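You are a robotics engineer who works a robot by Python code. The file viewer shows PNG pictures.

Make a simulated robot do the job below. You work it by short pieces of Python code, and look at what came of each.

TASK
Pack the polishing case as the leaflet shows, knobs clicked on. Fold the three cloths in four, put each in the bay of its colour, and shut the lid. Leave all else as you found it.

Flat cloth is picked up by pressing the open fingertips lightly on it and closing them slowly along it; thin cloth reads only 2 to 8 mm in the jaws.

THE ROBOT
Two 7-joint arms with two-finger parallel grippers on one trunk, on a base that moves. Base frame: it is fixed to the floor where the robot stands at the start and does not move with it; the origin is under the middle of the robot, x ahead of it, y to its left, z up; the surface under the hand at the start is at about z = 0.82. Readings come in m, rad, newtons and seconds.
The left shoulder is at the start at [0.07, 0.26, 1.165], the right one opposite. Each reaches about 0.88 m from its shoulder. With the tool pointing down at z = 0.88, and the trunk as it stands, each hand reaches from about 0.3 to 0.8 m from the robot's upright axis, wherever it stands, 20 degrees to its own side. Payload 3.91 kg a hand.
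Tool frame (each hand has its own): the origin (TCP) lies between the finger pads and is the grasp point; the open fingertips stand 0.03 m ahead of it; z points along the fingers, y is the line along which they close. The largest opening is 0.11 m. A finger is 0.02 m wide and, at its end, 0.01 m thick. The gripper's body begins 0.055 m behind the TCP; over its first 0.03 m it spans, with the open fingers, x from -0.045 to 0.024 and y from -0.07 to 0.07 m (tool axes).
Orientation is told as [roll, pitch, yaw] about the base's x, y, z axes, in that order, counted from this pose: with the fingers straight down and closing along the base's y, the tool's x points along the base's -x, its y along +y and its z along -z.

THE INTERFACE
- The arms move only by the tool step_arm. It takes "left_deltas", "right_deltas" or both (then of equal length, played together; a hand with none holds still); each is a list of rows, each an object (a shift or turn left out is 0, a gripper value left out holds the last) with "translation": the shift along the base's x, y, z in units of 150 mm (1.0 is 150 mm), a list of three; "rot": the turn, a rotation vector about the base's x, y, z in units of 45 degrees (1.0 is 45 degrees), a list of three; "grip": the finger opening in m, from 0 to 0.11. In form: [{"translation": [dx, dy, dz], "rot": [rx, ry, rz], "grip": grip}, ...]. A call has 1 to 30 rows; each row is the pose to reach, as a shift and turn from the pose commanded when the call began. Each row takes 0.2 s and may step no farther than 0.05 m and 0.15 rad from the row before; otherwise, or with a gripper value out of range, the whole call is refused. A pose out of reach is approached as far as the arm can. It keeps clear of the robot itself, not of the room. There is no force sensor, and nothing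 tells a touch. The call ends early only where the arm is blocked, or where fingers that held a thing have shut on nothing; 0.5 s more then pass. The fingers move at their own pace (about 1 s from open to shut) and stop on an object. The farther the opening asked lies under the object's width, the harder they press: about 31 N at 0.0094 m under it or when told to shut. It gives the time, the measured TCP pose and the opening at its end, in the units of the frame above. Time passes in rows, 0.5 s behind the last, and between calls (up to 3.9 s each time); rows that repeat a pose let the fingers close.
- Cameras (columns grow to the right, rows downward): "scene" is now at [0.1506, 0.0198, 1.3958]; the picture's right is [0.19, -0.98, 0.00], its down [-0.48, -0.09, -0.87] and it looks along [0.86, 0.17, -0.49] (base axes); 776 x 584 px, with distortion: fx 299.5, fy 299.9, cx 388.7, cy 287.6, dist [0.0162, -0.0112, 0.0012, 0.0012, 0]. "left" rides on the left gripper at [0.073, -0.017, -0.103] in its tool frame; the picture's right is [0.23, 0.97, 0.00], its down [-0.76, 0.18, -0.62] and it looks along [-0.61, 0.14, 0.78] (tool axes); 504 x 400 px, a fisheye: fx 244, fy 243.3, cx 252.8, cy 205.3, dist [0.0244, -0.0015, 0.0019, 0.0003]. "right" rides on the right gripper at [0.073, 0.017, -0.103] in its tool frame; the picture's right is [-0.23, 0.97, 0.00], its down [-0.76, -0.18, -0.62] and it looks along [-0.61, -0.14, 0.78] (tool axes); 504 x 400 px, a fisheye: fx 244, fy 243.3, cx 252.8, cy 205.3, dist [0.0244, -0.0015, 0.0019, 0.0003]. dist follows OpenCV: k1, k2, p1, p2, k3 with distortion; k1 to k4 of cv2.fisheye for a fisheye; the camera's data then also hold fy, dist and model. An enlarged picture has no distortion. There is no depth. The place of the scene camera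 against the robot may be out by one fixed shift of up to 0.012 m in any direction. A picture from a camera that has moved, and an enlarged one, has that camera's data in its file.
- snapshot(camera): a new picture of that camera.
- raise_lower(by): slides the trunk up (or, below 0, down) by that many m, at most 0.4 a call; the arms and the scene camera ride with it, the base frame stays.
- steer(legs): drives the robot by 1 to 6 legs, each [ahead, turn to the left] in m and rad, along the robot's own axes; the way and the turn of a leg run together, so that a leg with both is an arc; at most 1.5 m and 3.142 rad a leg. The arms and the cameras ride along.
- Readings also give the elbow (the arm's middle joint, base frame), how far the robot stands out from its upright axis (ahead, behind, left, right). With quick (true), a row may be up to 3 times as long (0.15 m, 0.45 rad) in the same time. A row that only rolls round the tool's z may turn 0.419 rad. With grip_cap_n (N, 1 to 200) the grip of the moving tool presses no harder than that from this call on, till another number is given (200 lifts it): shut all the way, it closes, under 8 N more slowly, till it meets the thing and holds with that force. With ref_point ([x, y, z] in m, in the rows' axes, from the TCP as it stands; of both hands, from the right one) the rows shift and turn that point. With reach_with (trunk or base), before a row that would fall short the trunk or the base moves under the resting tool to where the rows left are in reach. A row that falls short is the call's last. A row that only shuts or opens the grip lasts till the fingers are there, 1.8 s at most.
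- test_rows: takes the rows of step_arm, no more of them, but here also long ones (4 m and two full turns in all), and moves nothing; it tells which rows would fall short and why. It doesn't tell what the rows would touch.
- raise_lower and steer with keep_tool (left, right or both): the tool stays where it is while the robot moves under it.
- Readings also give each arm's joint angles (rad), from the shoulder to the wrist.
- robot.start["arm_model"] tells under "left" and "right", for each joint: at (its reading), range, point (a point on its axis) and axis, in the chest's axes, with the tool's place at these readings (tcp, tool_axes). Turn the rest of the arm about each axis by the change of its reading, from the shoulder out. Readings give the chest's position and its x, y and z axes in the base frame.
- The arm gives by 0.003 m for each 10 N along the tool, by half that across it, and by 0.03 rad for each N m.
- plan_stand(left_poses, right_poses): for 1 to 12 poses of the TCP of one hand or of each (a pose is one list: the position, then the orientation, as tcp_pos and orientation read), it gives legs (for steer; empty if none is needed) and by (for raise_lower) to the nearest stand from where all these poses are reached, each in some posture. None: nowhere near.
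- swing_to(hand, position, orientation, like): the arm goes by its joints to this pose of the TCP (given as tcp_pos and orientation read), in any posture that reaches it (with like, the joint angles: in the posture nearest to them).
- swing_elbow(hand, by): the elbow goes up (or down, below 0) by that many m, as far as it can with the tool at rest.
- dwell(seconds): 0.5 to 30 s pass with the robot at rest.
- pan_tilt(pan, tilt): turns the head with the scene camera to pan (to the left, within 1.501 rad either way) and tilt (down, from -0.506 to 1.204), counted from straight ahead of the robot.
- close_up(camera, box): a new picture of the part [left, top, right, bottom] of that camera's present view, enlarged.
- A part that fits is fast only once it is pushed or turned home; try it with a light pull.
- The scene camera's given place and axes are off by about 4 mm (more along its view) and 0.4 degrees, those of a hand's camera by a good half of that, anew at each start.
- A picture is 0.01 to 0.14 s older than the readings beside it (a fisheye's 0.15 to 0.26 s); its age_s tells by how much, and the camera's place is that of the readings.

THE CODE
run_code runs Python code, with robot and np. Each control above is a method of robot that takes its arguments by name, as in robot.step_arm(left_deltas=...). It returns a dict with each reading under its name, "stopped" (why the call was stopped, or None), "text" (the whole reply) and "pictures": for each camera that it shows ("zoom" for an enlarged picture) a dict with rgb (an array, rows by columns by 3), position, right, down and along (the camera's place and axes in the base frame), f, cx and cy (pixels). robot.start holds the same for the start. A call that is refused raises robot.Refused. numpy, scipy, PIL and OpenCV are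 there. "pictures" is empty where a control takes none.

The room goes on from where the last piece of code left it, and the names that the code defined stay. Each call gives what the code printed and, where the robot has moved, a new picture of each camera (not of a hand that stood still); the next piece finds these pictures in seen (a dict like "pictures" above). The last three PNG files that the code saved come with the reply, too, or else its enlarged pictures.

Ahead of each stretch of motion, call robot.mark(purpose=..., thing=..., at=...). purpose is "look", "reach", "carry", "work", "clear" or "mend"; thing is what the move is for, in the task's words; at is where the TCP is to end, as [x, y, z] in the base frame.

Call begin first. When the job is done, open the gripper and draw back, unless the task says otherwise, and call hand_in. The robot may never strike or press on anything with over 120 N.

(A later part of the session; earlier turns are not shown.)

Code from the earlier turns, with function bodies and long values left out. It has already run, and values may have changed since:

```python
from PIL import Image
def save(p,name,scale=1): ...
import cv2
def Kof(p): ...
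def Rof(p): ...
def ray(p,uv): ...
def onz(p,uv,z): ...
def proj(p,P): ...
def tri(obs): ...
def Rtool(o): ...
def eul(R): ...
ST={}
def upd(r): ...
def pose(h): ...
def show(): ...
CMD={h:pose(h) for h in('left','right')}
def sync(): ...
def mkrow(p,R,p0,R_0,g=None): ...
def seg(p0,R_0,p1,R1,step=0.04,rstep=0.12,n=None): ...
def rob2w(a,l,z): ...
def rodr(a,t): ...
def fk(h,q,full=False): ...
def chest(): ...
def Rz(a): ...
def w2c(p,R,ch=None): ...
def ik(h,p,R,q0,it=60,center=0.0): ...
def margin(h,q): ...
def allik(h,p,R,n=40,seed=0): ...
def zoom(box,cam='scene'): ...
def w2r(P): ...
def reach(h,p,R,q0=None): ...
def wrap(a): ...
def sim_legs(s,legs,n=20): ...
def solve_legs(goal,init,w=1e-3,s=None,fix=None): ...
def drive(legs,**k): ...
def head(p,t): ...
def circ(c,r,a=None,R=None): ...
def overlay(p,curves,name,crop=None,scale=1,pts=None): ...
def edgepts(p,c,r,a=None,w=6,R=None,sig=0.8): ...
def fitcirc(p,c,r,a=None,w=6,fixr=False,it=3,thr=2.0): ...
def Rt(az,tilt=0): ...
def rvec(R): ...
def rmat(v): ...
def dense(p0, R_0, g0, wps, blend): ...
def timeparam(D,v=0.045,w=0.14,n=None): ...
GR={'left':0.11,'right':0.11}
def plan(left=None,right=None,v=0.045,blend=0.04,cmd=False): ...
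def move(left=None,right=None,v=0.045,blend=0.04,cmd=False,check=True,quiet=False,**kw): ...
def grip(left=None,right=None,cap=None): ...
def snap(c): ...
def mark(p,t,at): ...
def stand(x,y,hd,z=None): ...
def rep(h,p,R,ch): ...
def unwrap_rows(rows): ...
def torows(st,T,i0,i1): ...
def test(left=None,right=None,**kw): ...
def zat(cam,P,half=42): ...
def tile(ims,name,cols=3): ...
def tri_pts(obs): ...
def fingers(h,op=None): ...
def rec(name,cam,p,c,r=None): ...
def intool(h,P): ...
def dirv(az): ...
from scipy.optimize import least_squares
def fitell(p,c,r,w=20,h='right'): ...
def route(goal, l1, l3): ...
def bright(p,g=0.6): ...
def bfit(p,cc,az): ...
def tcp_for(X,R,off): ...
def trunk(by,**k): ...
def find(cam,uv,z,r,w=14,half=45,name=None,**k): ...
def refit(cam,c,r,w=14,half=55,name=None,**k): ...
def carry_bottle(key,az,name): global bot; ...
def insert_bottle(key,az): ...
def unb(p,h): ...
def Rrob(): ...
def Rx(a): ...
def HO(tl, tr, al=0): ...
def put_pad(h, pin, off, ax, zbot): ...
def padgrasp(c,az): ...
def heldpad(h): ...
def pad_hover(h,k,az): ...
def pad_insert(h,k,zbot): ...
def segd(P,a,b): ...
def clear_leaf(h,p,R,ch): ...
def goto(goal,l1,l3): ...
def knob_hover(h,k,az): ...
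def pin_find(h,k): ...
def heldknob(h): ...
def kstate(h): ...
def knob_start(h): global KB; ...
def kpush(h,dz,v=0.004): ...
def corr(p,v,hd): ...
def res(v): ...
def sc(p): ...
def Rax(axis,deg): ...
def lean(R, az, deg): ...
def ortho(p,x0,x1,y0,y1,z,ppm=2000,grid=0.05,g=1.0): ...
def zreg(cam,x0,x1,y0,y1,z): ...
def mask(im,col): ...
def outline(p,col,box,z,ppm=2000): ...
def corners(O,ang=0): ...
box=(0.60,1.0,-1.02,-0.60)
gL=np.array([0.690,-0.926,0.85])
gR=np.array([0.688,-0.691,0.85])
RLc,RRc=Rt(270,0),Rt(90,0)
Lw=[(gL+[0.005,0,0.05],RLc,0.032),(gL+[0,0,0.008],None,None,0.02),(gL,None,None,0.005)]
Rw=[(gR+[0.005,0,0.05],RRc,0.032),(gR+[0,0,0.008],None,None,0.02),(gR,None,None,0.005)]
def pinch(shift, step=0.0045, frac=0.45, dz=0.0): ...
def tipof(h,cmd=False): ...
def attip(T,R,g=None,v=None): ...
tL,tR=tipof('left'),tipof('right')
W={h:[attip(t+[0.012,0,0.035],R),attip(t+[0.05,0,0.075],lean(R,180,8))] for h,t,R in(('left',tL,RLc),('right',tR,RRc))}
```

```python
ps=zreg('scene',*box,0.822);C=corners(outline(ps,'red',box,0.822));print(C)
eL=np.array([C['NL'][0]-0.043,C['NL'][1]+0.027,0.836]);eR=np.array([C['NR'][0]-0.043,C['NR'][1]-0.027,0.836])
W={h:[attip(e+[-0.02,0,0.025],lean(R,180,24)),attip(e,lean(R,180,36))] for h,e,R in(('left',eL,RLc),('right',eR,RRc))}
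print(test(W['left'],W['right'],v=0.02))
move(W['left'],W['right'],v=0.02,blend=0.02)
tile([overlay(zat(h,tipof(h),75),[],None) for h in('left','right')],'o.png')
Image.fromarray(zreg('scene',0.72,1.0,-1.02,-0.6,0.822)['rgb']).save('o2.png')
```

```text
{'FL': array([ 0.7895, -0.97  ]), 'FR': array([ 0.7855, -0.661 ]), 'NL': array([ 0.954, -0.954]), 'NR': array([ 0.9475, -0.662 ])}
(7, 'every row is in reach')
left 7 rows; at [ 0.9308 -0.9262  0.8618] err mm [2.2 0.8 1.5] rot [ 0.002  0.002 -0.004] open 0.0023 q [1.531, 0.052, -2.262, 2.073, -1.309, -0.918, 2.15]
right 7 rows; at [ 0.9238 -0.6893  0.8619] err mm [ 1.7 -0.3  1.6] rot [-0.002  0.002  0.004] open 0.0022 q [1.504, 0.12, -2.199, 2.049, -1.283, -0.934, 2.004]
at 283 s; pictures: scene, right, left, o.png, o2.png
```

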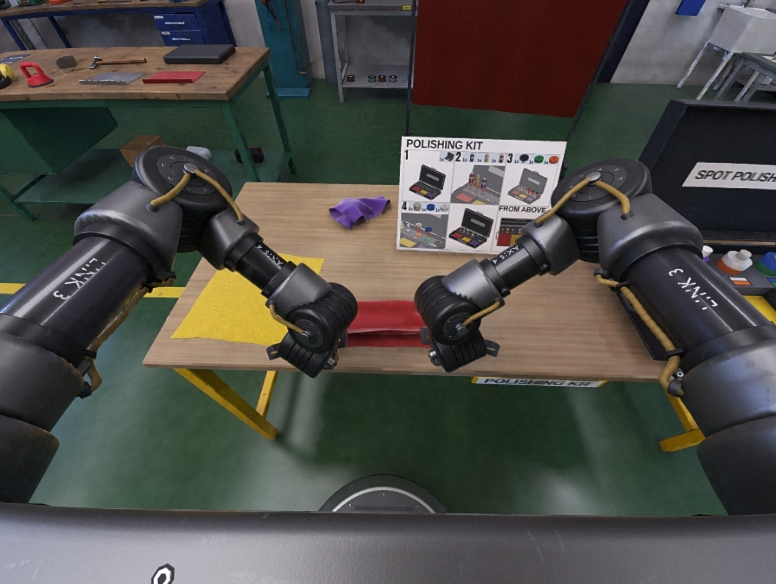

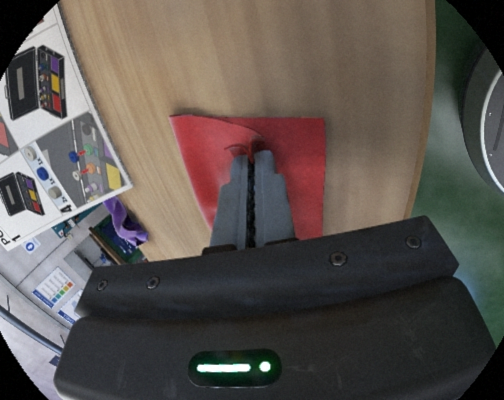

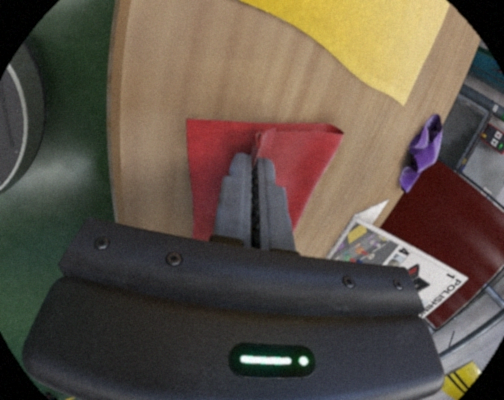

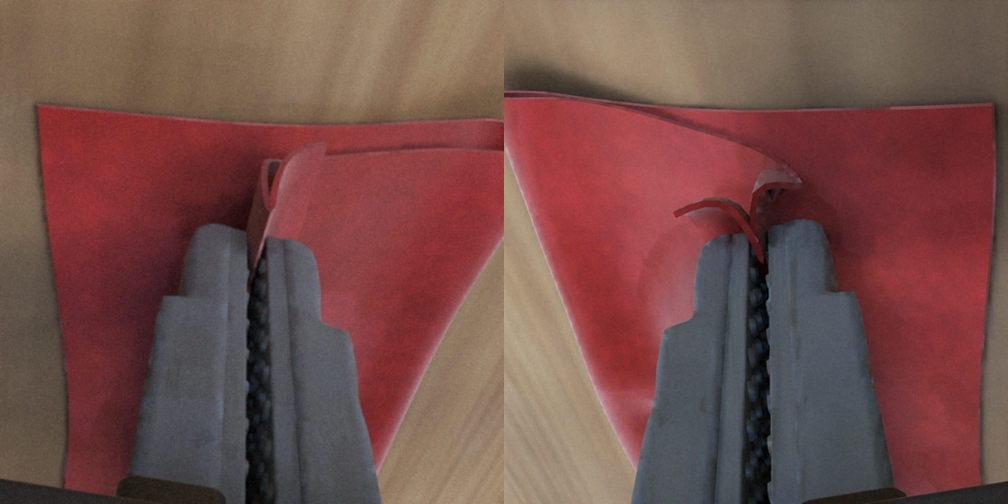

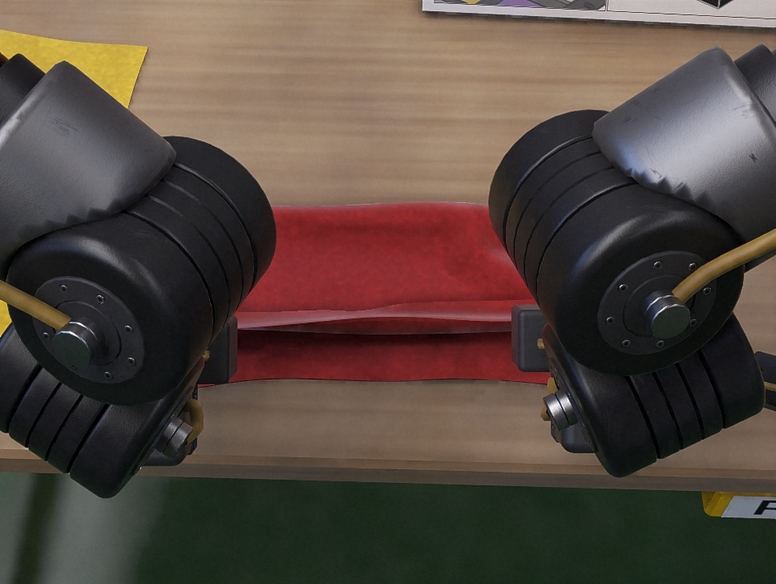

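```python
mark('clear','red cloth',pose('left')[0]+[0.03,0,0.07])
W={}
for h,R in(('left',RLc),('right',RRc)):
    P,Rn=pose(h);W[h]=[(P+[0.003,0,0.003],Rn,0.024,0.002),(P+[0.03,0,0.02],Rn,None,0.012),attip(tipof(h)+[0.03,0,0.08],lean(R,180,8),None,0.03)]
print(test(W['left'],W['right']))
move(W['left'],W['right'],blend=0.01)
tile([overlay(zat(h,[0.9,pose(h)[0][1],0.83],75),[],None) for h in('left','right')],'o.png')
Image.fromarray(zreg('scene',0.72,1.0,-1.02,-0.6,0.822)['rgb']).save('o2.png')
```

```text
(10, 'every row is in reach')
left 10 rows; at [ 0.9471 -0.9269  0.947 ] err mm [-0.2 -0.8 -0.3] rot [-0.007  0.005  0.003] open 0.0244 q [1.756, 0.246, -2.014, 2.079, -1.178, -0.168, 1.805]
right 10 rows; at [ 0.9406 -0.6892  0.9471] err mm [ 0.3  0.2 -0.3] rot [ 0.007  0.003 -0.003] open 0.0242 q [1.775, 0.244, -2.044, 2.047, -1.138, -0.15, 1.747]
at 286 s; pictures: scene, right, left, o.png, o2.png
```

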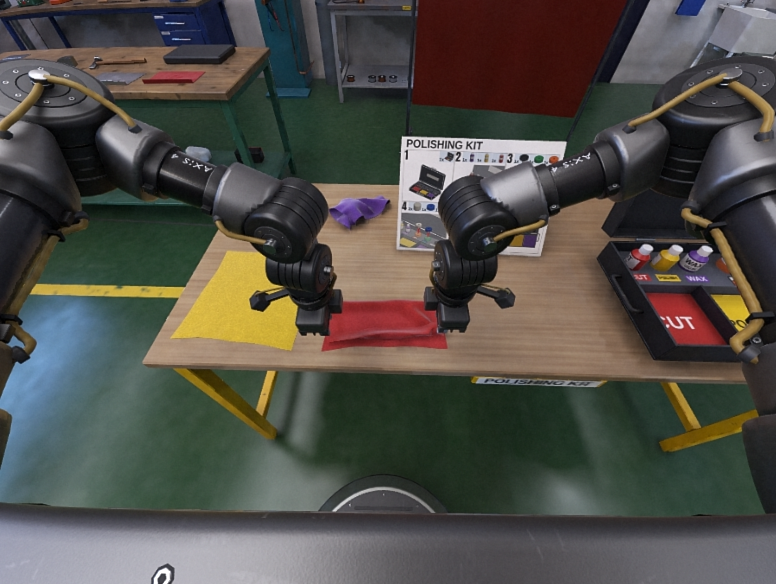

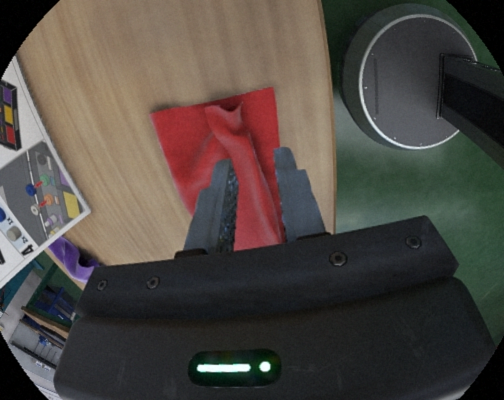

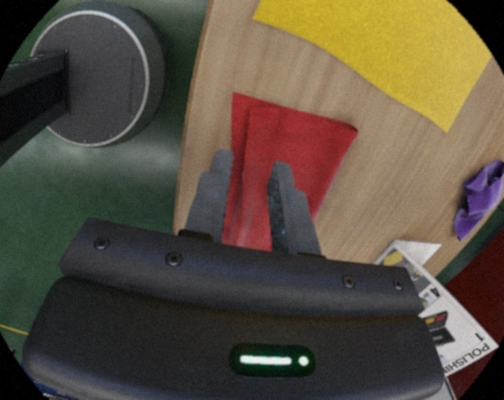

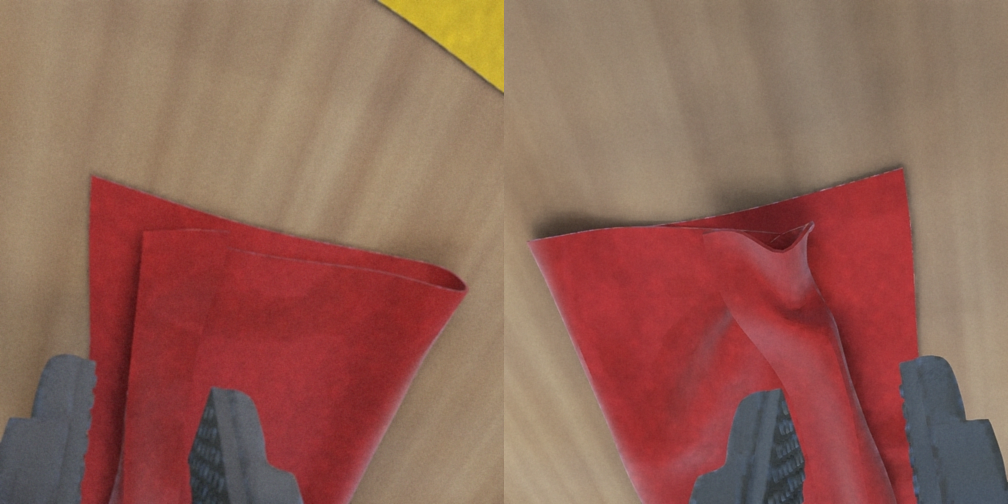

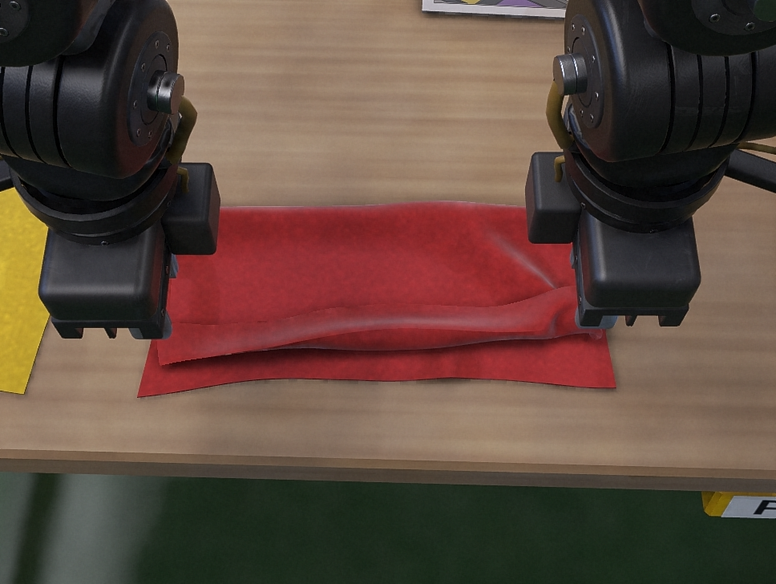

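```python
box2=(0.76,1.0,-1.0,-0.62)
ps=sc(zoom([315,275,455,375]));pr_=unb(zoom([140,70,310,250],'right'),'right');pl_=unb(zoom([205,80,375,250],'left'),'left')
tile([ortho(p_,*box2,0.826,2400,grid=0.02,g=0.7) for p_ in(ps,pr_)],'o.png',2)
pr2=zoom([195,85,279,169],'right')
tile([cv2.resize(bright(p_,0.7)['rgb'],None,fx=1.5,fy=1.5) for p_ in(ps,pr2)],'o2.png')
```

```text
at 286 s; pictures: o.png
```

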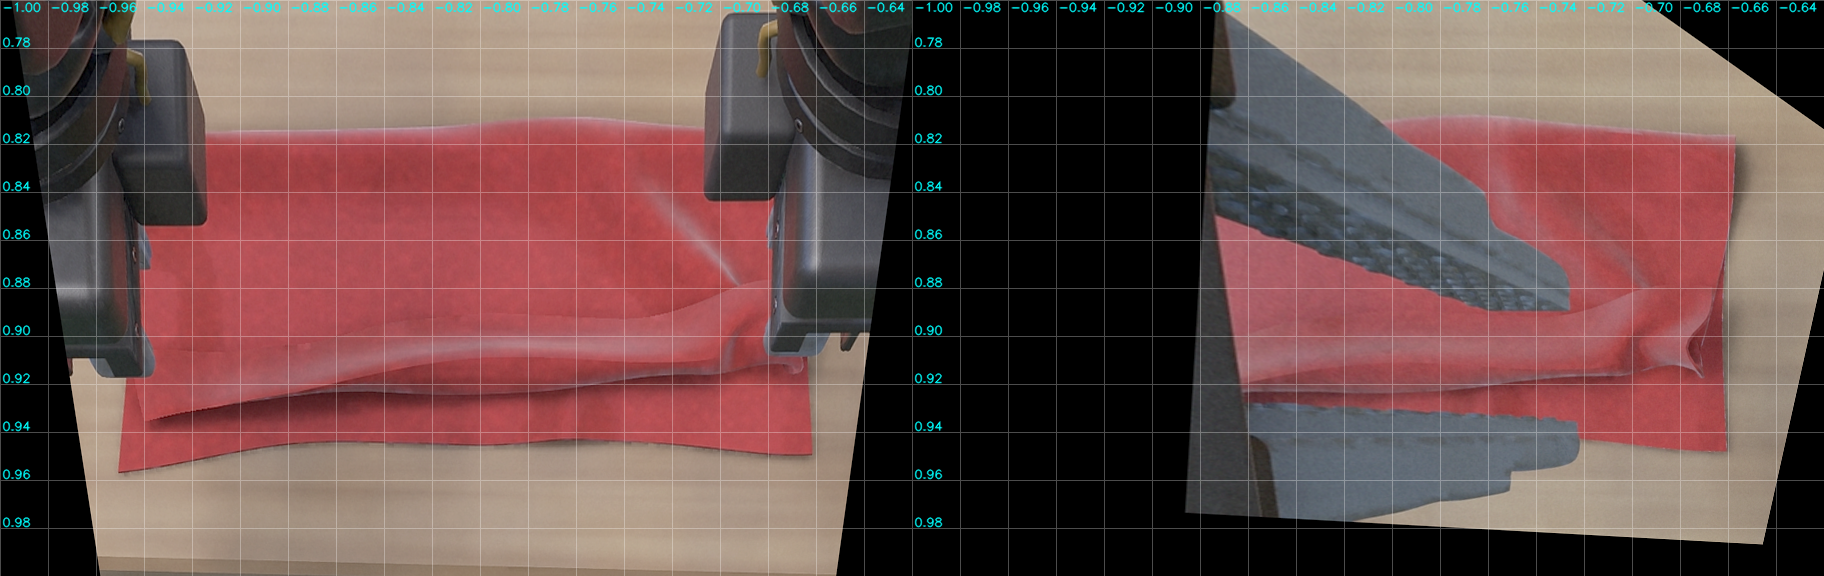

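View /workdir/runs/start0/o2.png

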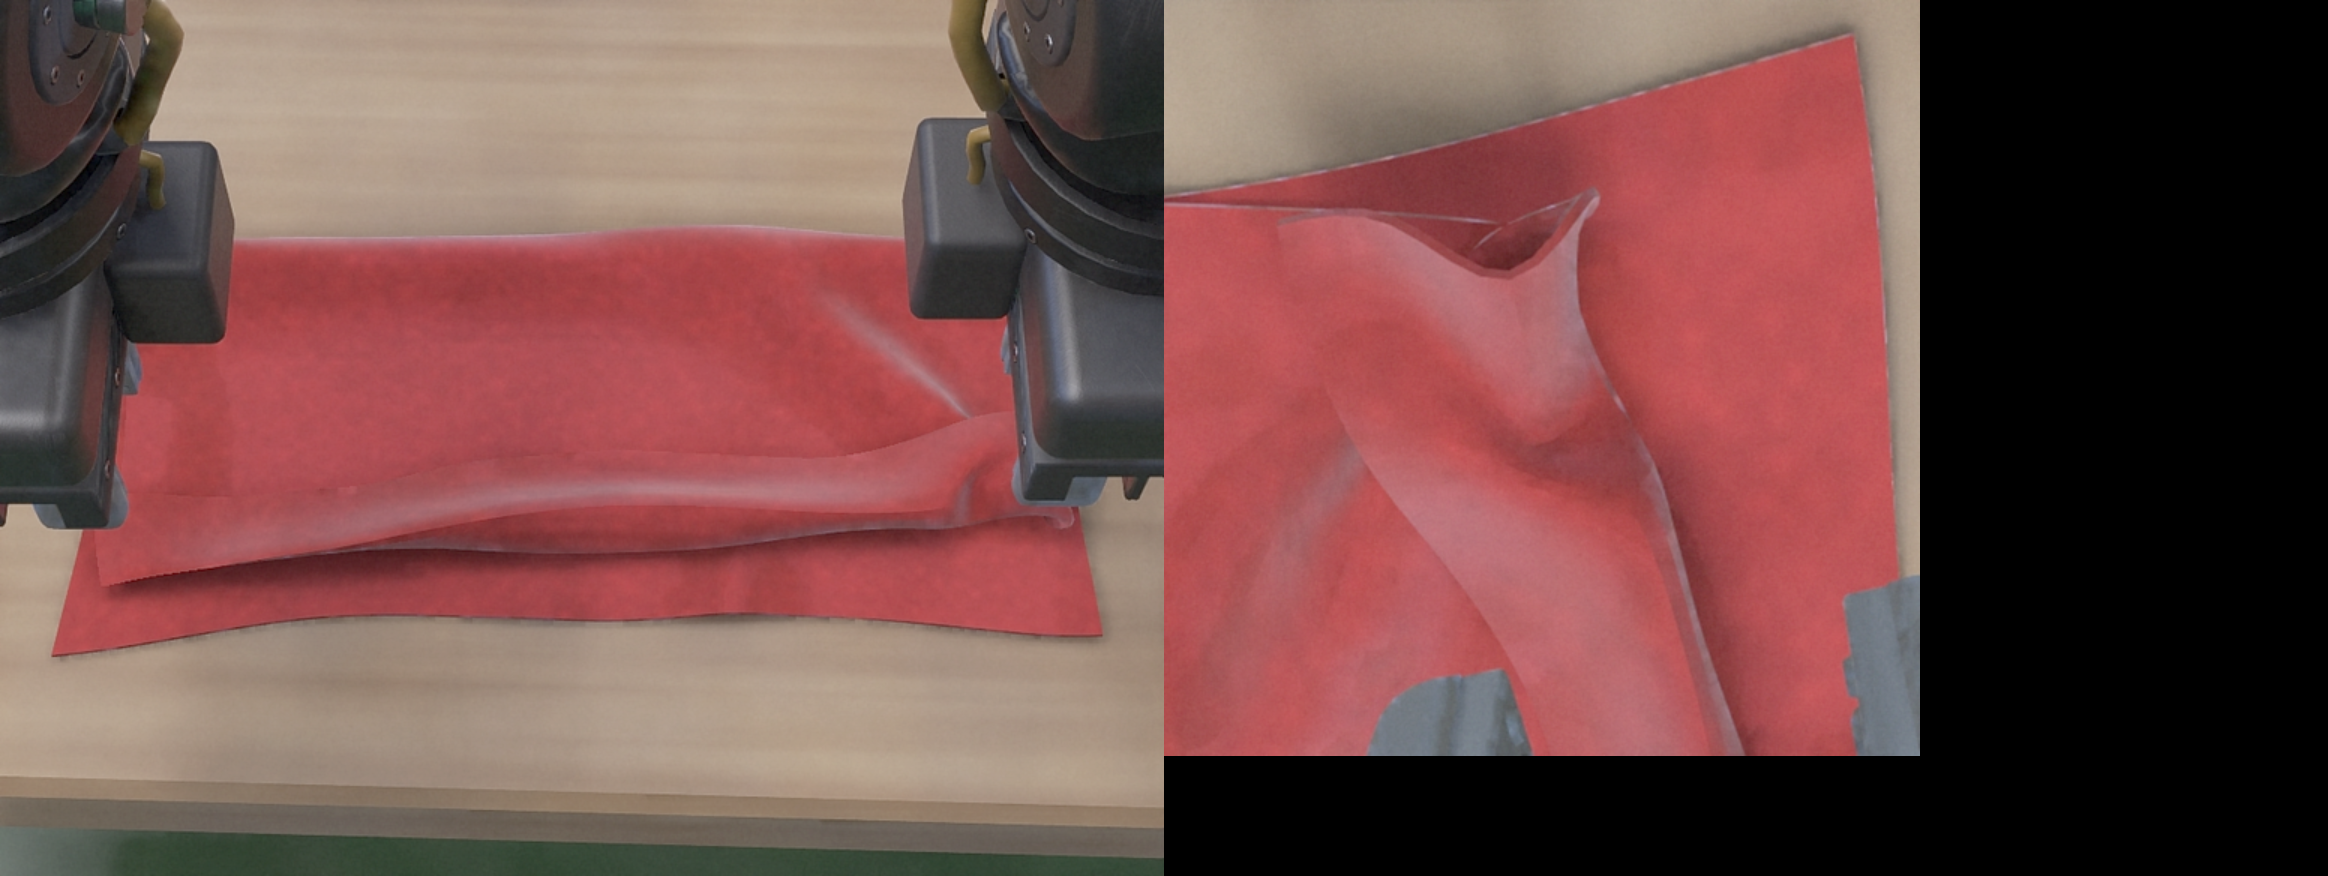

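```python
zs_=0.8255
def sweep(y,x0,x1,R):
    return [attip([x0,y,zs_+0.03],R,0.004),attip([x0,y,zs_],R,None,0.012),attip([x1,y,zs_],R,None,0.010),attip([x1+0.005,y,zs_+0.06],R,None,0.03)]
Lw=sweep(-0.90,0.879,0.958,RLc);Rw=sweep(-0.728,0.866,0.945,RRc)
print(test(Lw,Rw,blend=0.004))
mark('mend','red cloth (brush the hem open)',[0.945,-0.728,0.856])
move(Lw,Rw,blend=0.004)
tile([overlay(zat(h,[0.9,pose(h)[0][1]+s,0.83],85),[],None) for h,s in(('left',-0.02),('right',0.03))],'o.png')
Image.fromarray(bright(zreg('scene',0.76,1.0,-1.0,-0.62,0.822),0.8)['rgb']).save('o2.png')
```

```text
(16, 'every row is in reach')
left 16 rows; at [ 0.9625 -0.9005  0.9147] err mm [-0.5 -0.5 -0.8] rot [ 0.004 -0.007  0.   ] open 0.0046 q [1.663, 0.195, -2.0, 1.951, -1.15, -0.056, 1.733]
right 16 rows; at [ 0.9498 -0.7283  0.9152] err mm [-0.2 -0.3 -0.3] rot [ 0.     0.    -0.003] open 0.0044 q [1.682, 0.155, -2.023, 1.881, -1.124, -0.023, 1.688]
at 290 s; pictures: scene, right, left, o.png, o2.png
```

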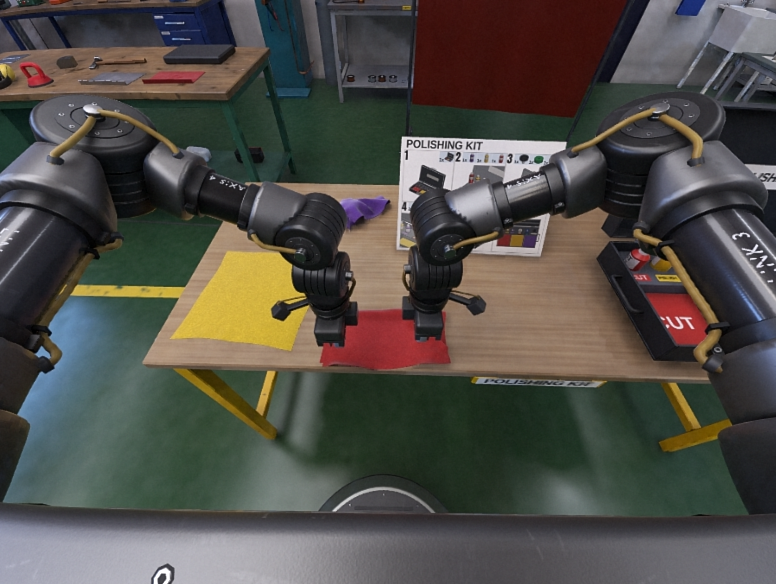

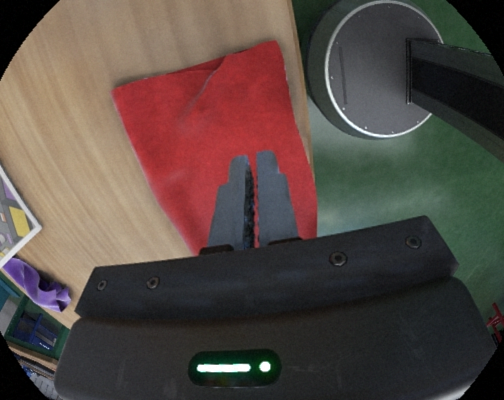

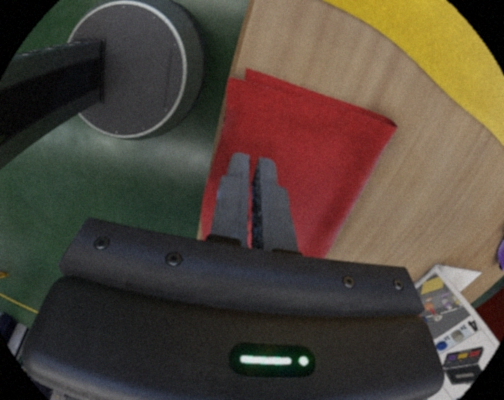

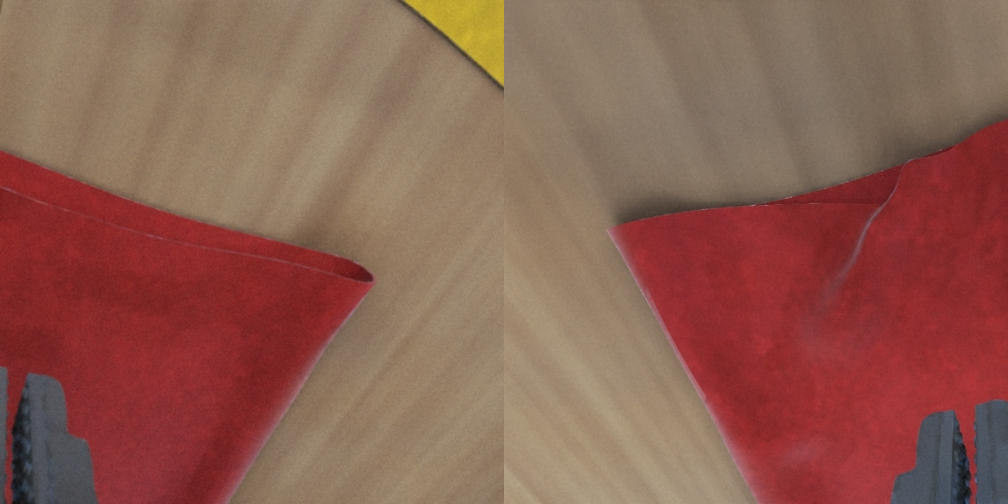

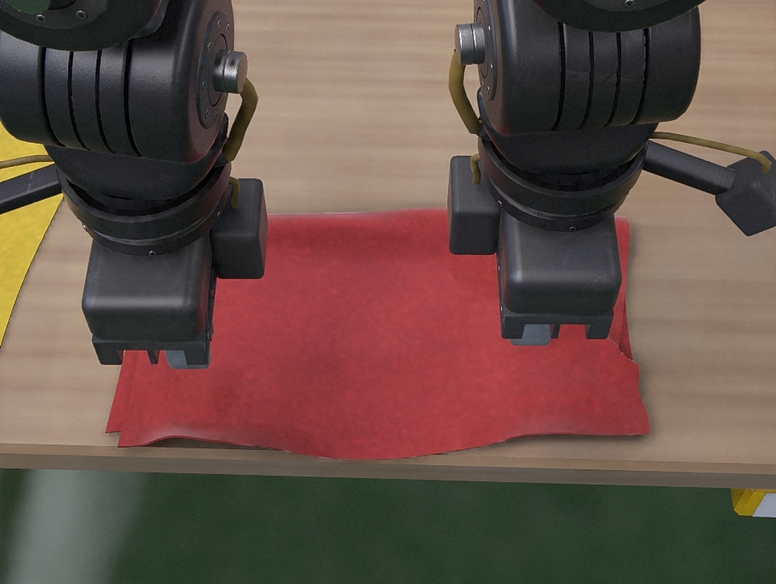

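```python
box2=(0.80,1.02,-1.0,-0.62)
ps=sc(zoom([310,290,460,385]));pr_=unb(zoom([100,25,330,255],'right'),'right');pl_=unb(zoom([185,55,410,265],'left'),'left')
tile([ortho(p_,*box2,0.824,2200,grid=0.02,g=0.7) for p_ in(ps,pr_,pl_)],'o.png',2)
Image.fromarray(bright(ps,0.7)['rgb']).save('o2.png')
```

```text
at 290 s; pictures: o.png, o2.png
```

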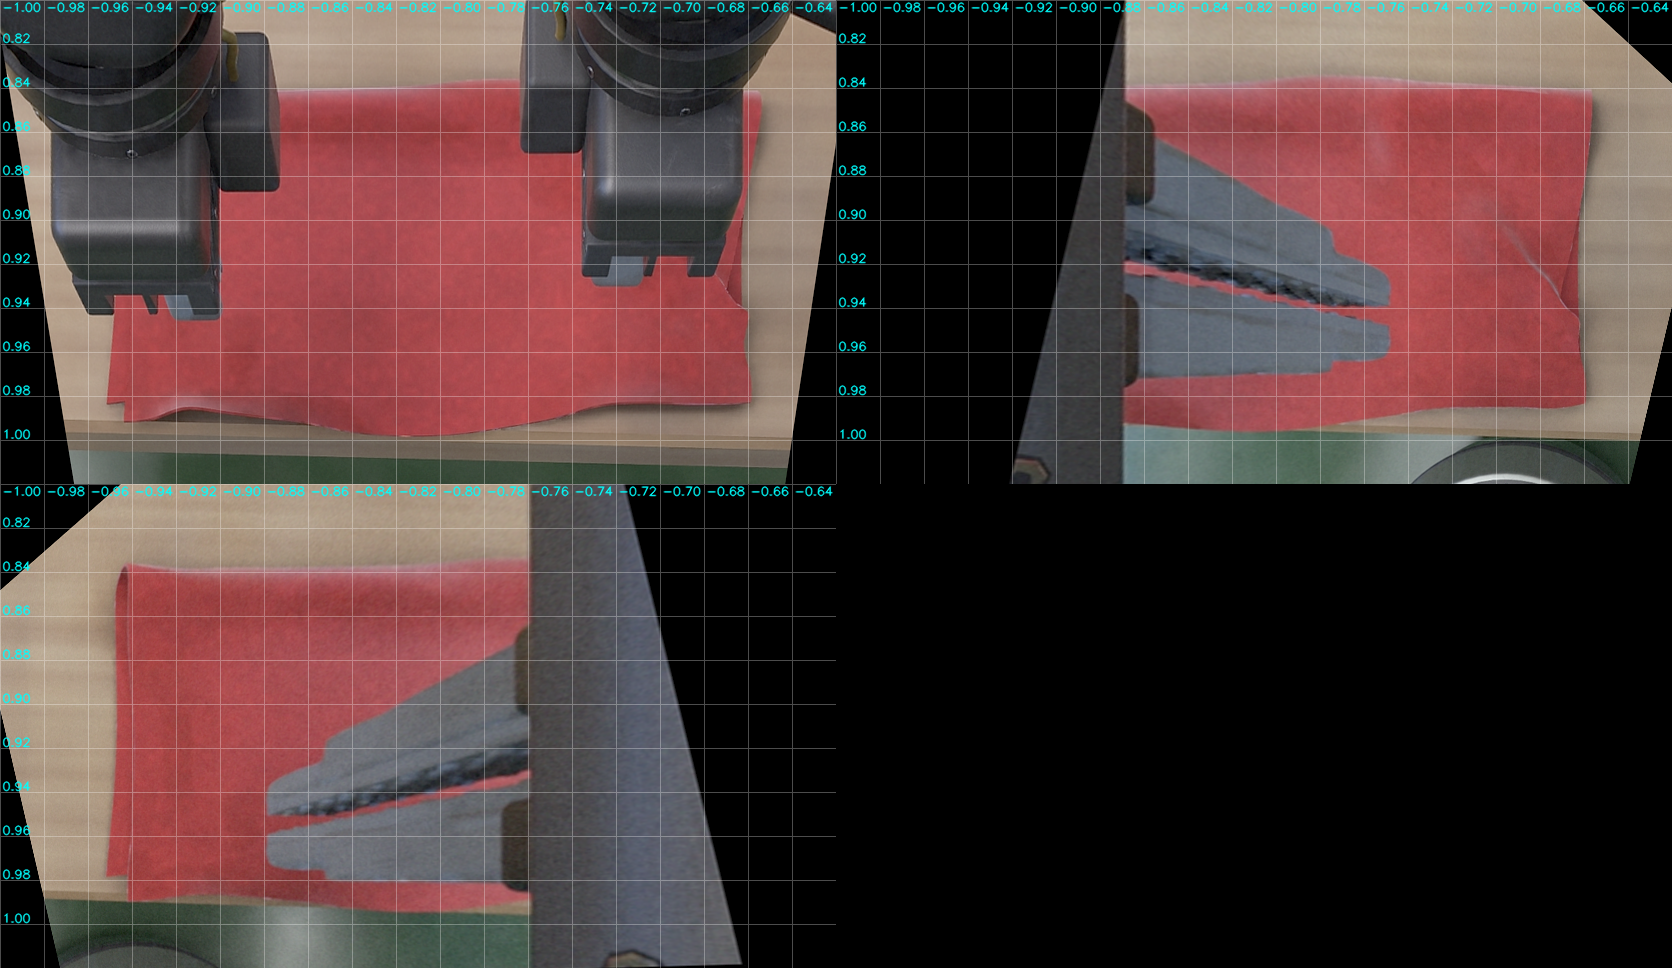

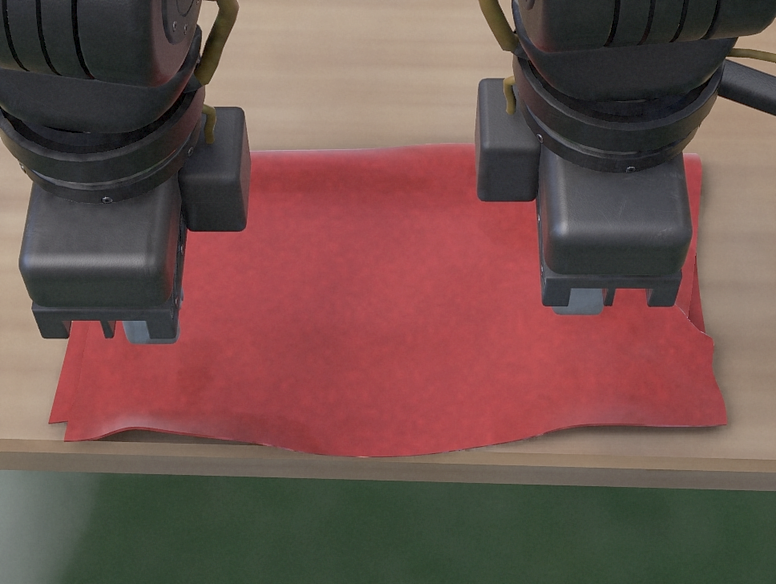

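```python
g=np.array([0.917,-0.822,0.851]);Rg=Rt(180,0)
Lw=[(rob2w(0.47,0.33,1.0),Rt(225,0))]
Rw=[(g+[0.005,0.01,0.055],Rg,0.046),(g+[0,0,0.010],None,None,0.02),(g,None,None,0.005)]
mark('reach','red cloth (middle line)',g)
print(test(Lw,Rw,blend=0.015))
move(Lw,Rw,blend=0.015)
mark('work','red cloth (second fold)',g+[0,0,0.17])
pinch({'right':[0,0,0]},step=0.005)
tile([overlay(zat('right',tipof('right'),100),[],None),bright(zreg('scene',0.78,1.02,-1.0,-0.62,0.822),0.8)['rgb'],overlay(zat('left',tipof('right'),60),[],None)],'o.png')
```

```text
(17, 'every row is in reach')
left 17 rows; at [ 0.9223 -1.1355  1.0007] err mm [0.5 0.2 0.7] rot [0.003 0.003 0.002] open 0.0046 q [1.967, 0.78, -2.15, 2.021, -1.187, 0.126, 0.414]
right 17 rows; at [ 0.9169 -0.8225  0.8523] err mm [-0.1 -0.5  1.3] rot [ 0.003 -0.004  0.005] open 0.0454 q [1.616, -0.161, -2.204, 1.463, -0.939, 0.115, 0.056]
right opening 0.0025 give [-0.3  0.   1.4] None
at 299 s; pictures: scene, right, left
```

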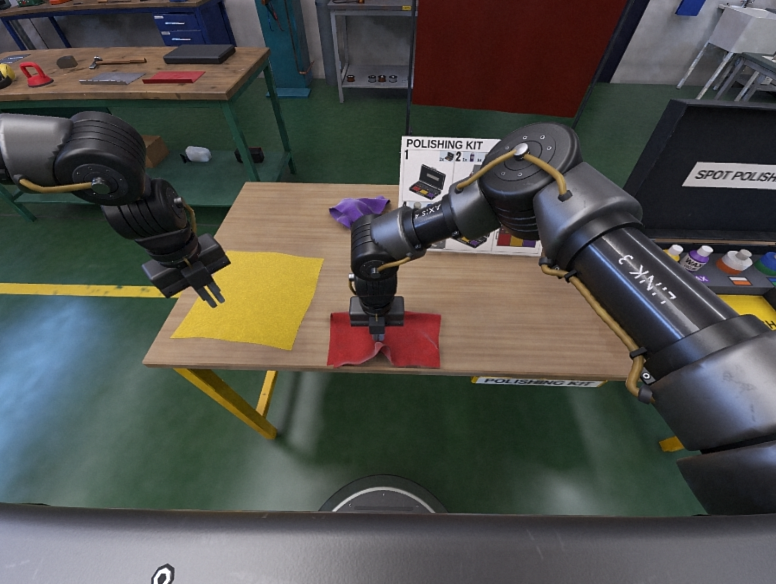

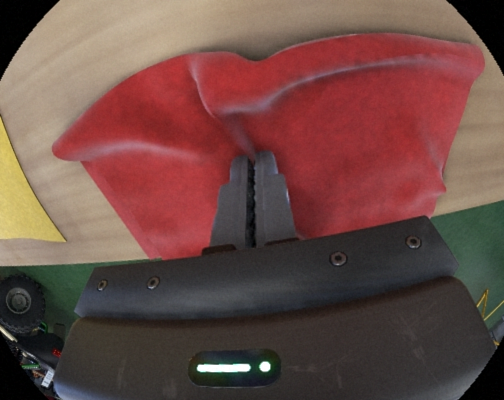

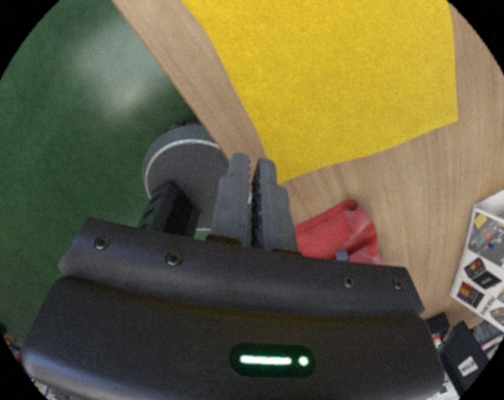

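View /workdir/runs/start0/o.png

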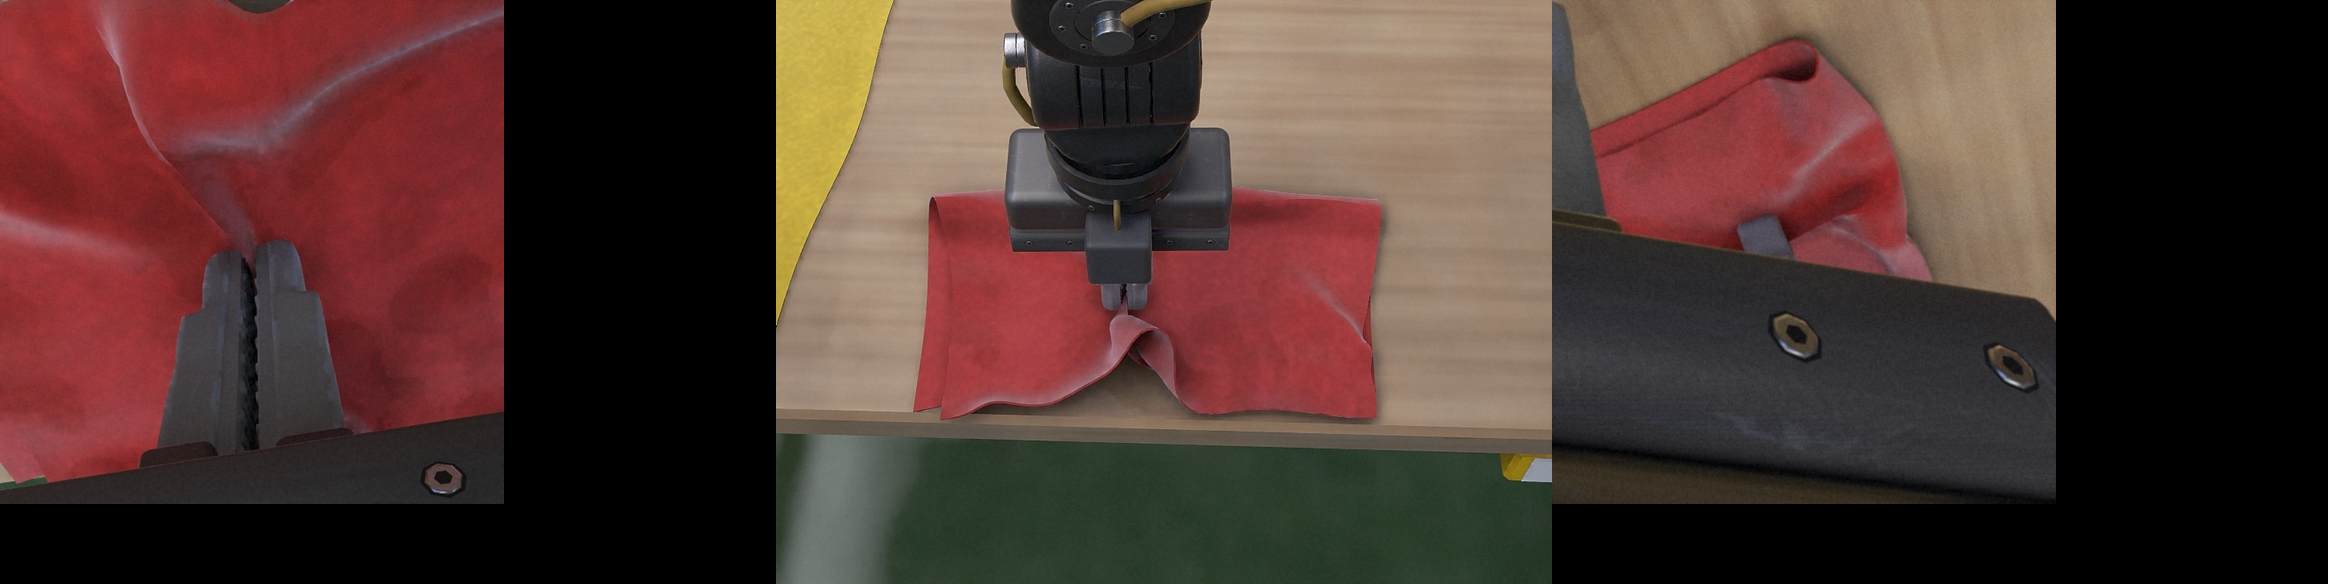

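```python
P,R=CMD['right']
move(right=[(P+[0,0,0.07],R)],v=0.02,cmd=True)
tile([overlay(zat('right',tipof('right')-[0,0,0.03],110),[],None),bright(zreg('scene',0.76,1.02,-1.0,-0.62,0.83),0.8)['rgb'],overlay(zat('left',tipof('right')-[0,0,0.03],60),[],None)],'o2.png')
Image.fromarray(bright(zreg('scene',0.78,1.02,-0.97,-0.67,0.84),0.8)['rgb']).save('o.png')
```

```text
right 5 rows; at [ 0.9172 -0.8219  0.9215] err mm [0.2 0.1 0.5] rot [ 0.002 -0.002  0.007] open 0.0025 q [1.749, -0.119, -2.11, 1.574, -1.012, 0.176, 0.105]
at 300 s; pictures: scene, right, o.png
```

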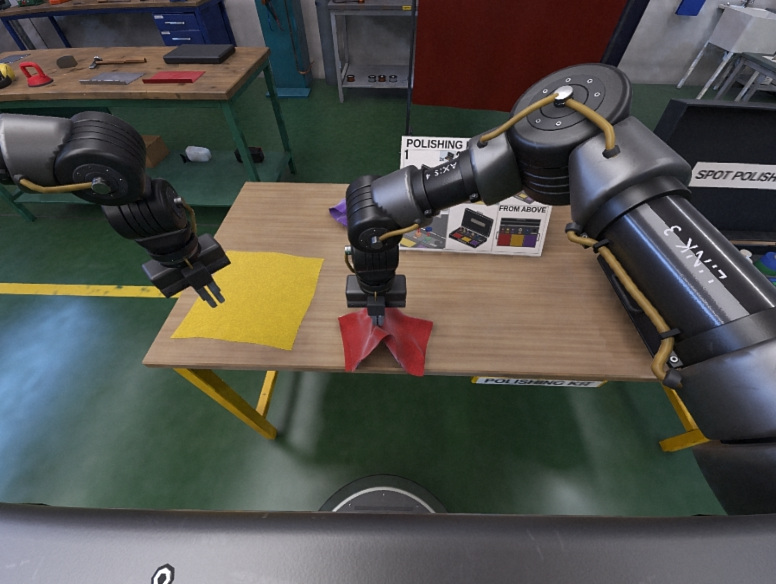

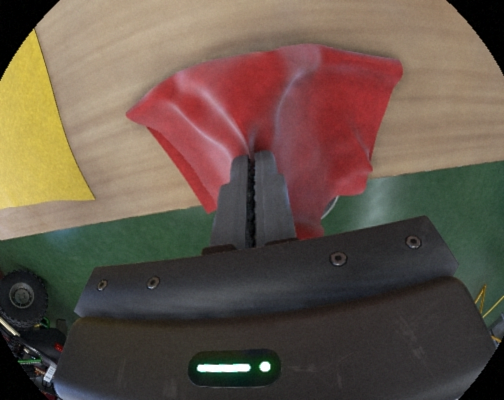

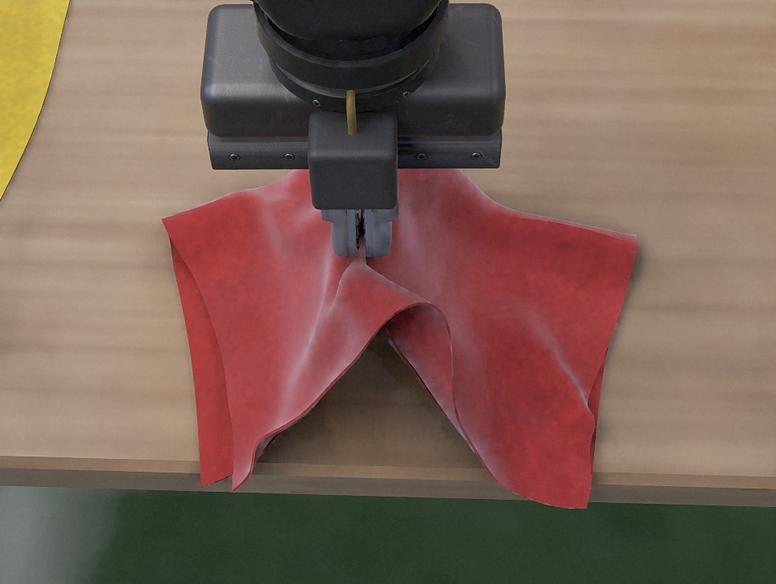

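```python
P,R=CMD['right']
mark('carry','red cloth',P+[0,0.06,0.11])
move(right=[(P+[0,0,0.07],R),(P+[0,0.06,0.11],R)],v=0.025,cmd=True)
T=tipof('right')
tile([bright(zat('right',T-[0,0,0.06],110),0.8)['rgb'],bright(zat('scene',T-[0,0,0.06],60),0.8)['rgb'],bright(zat('left',T-[0,0,0.06],70),0.8)['rgb']],'o.png')
Image.fromarray(bright(zat('scene',T-[0,0,0.06],60),0.8)['rgb']).save('o2.png')
```

```text
right 7 rows; at [ 0.9176 -0.762   1.0314] err mm [0.6 0.  0.4] rot [ 0.002 -0.002  0.007] open 0.0025 q [1.967, 0.075, -2.011, 1.798, -1.089, 0.3, 0.117]
at 303 s; pictures: scene, right, o2.png
```

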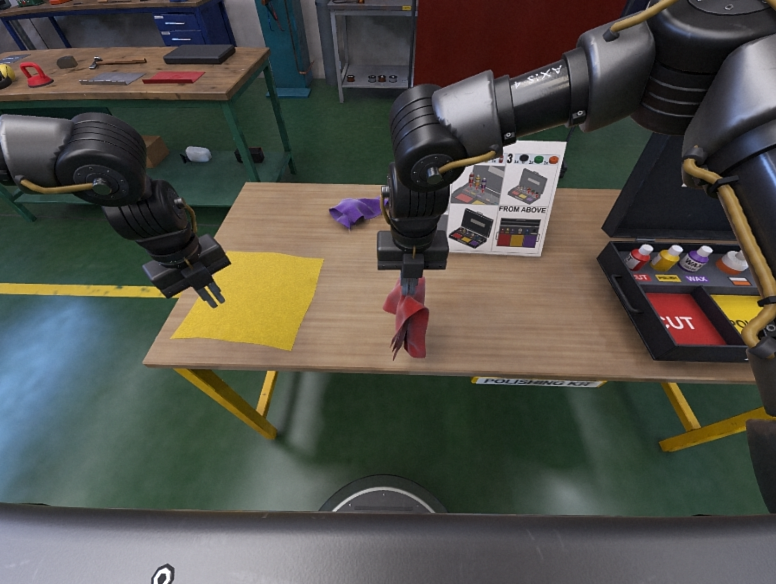

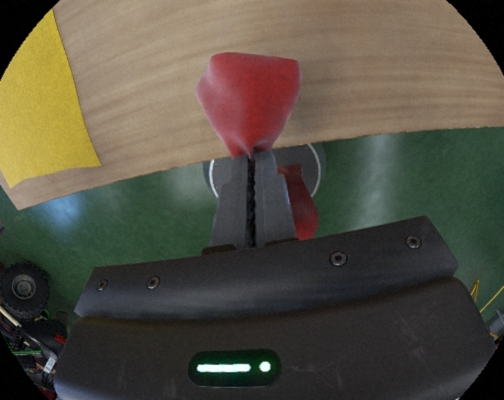

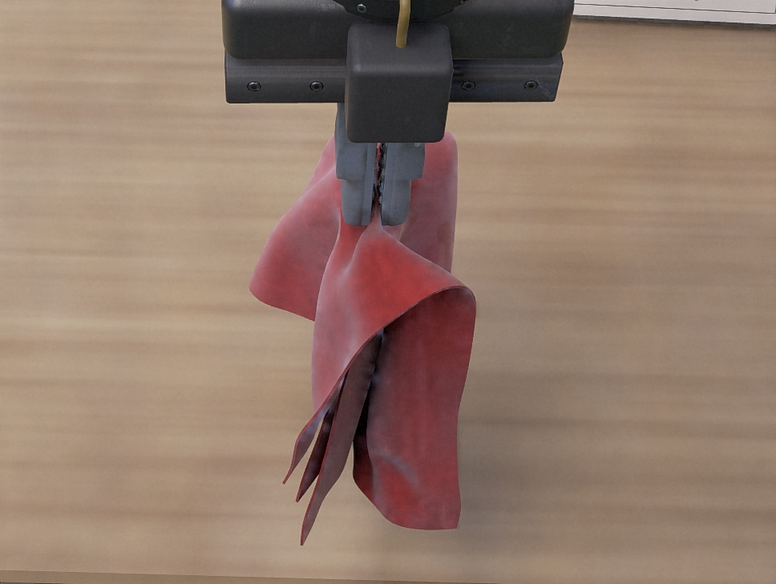

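View /workdir/runs/start0/o.png

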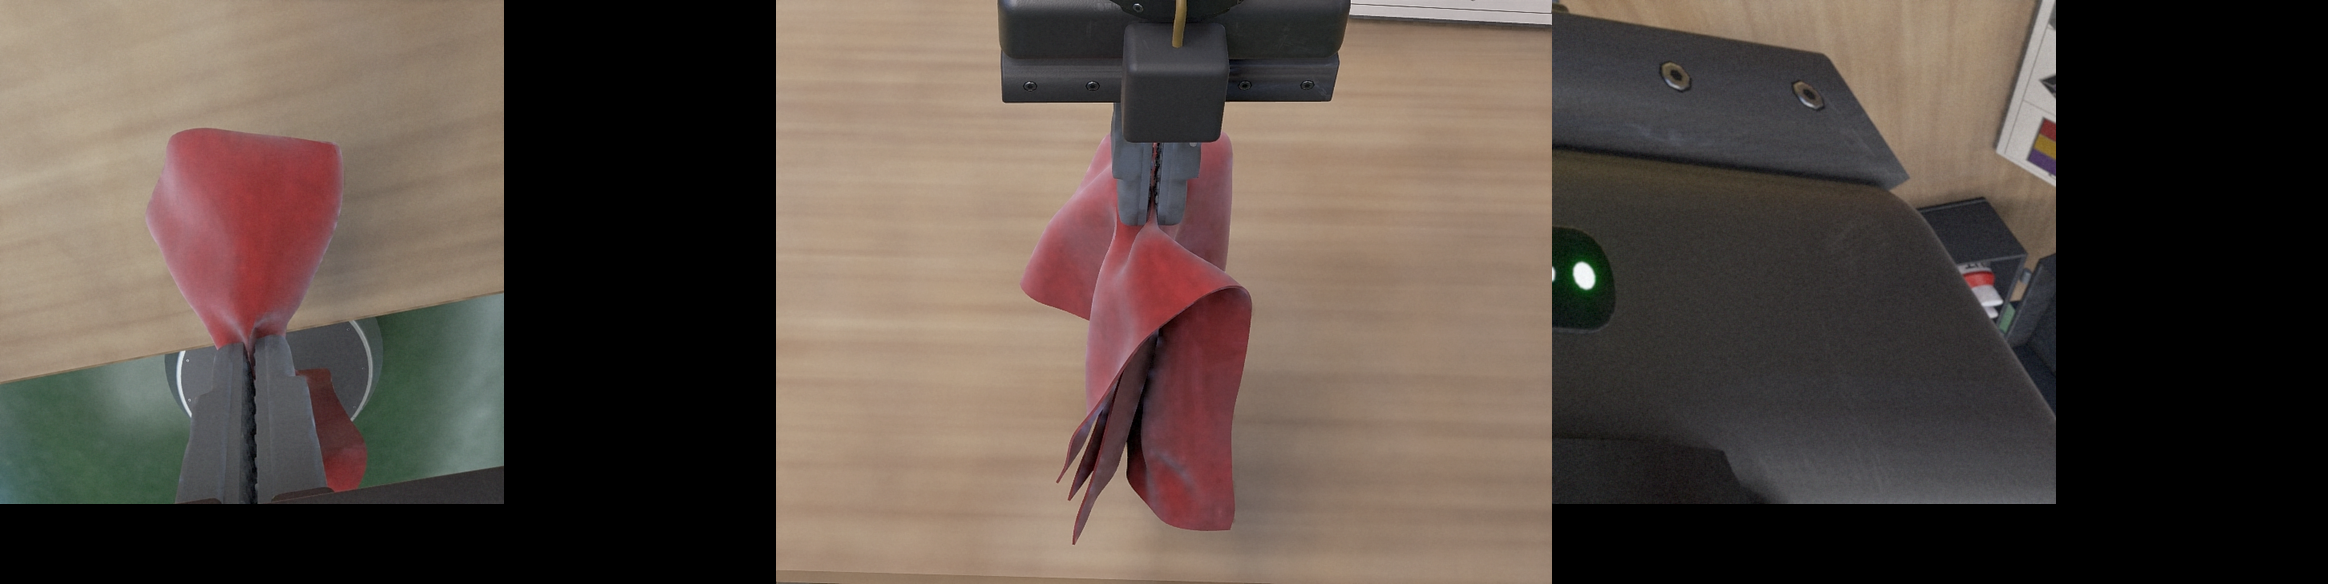

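```python
GOAL=(1.22,-0.55,134)
s=ST['robot x, y, heading']
f=lambda v:(lambda e:np.r_[e[0]-GOAL[0],e[1]-GOAL[1]])(sim_legs(s,[[v[0],wrap(np.radians(GOAL[2])-s[2])],[v[1],0]],1)[-1])
v=least_squares(f,[-0.15,0.4]).x;legs=[[float(v[0]),float(wrap(np.radians(GOAL[2])-s[2]))],[float(v[1]),0.0]];print(legs)
mark('carry','red cloth',[0.883,-0.275,1.03])
move(left=[(rob2w(0.40,0.33,1.02),)],right=[(rob2w(0.43,0.045,1.03),Rrob()@Rt(180-1.6-134,0))],v=0.025)
drive(legs)
```

```text
[[-0.14769760420336636, -0.7892588023275984], [0.4437717563274046, 0.0]]
left 7 rows; at [ 0.9914 -1.1368  1.0199] err mm [-0.4 -0.2 -0.1] rot [-0.001  0.001 -0.   ] open 0.0046 q [2.056, 0.873, -2.147, 2.309, -1.222, 0.096, 0.593]
right 7 rows; at [ 0.9652 -0.8508  1.0299] err mm [-0.4  0.5 -0.1] rot [-0.001  0.001 -0.003] open 0.0025 q [2.012, -0.154, -1.997, 1.773, -1.0, 0.333, -0.412]
left [0.7092, -0.4897, 1.0206] [0.004, 0.0, -0.007] 0.0046 [2.054, 0.871, -2.145, 2.309, -1.223, 0.098, 0.595] [0.623, -0.696, 1.362]
right [0.8941, -0.2711, 1.0306] [0.003, 0.0, -0.042] 0.0023 [2.012, -0.157, -1.997, 1.768, -1.005, 0.337, -0.41] [1.064, -0.136, 1.401]
base [1.2232, -0.5474, 2.334] chest [1.2237, -0.5529, 1.2545] t 309.9 stopped None
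[]
at 310 s; pictures: scene, right, left
```

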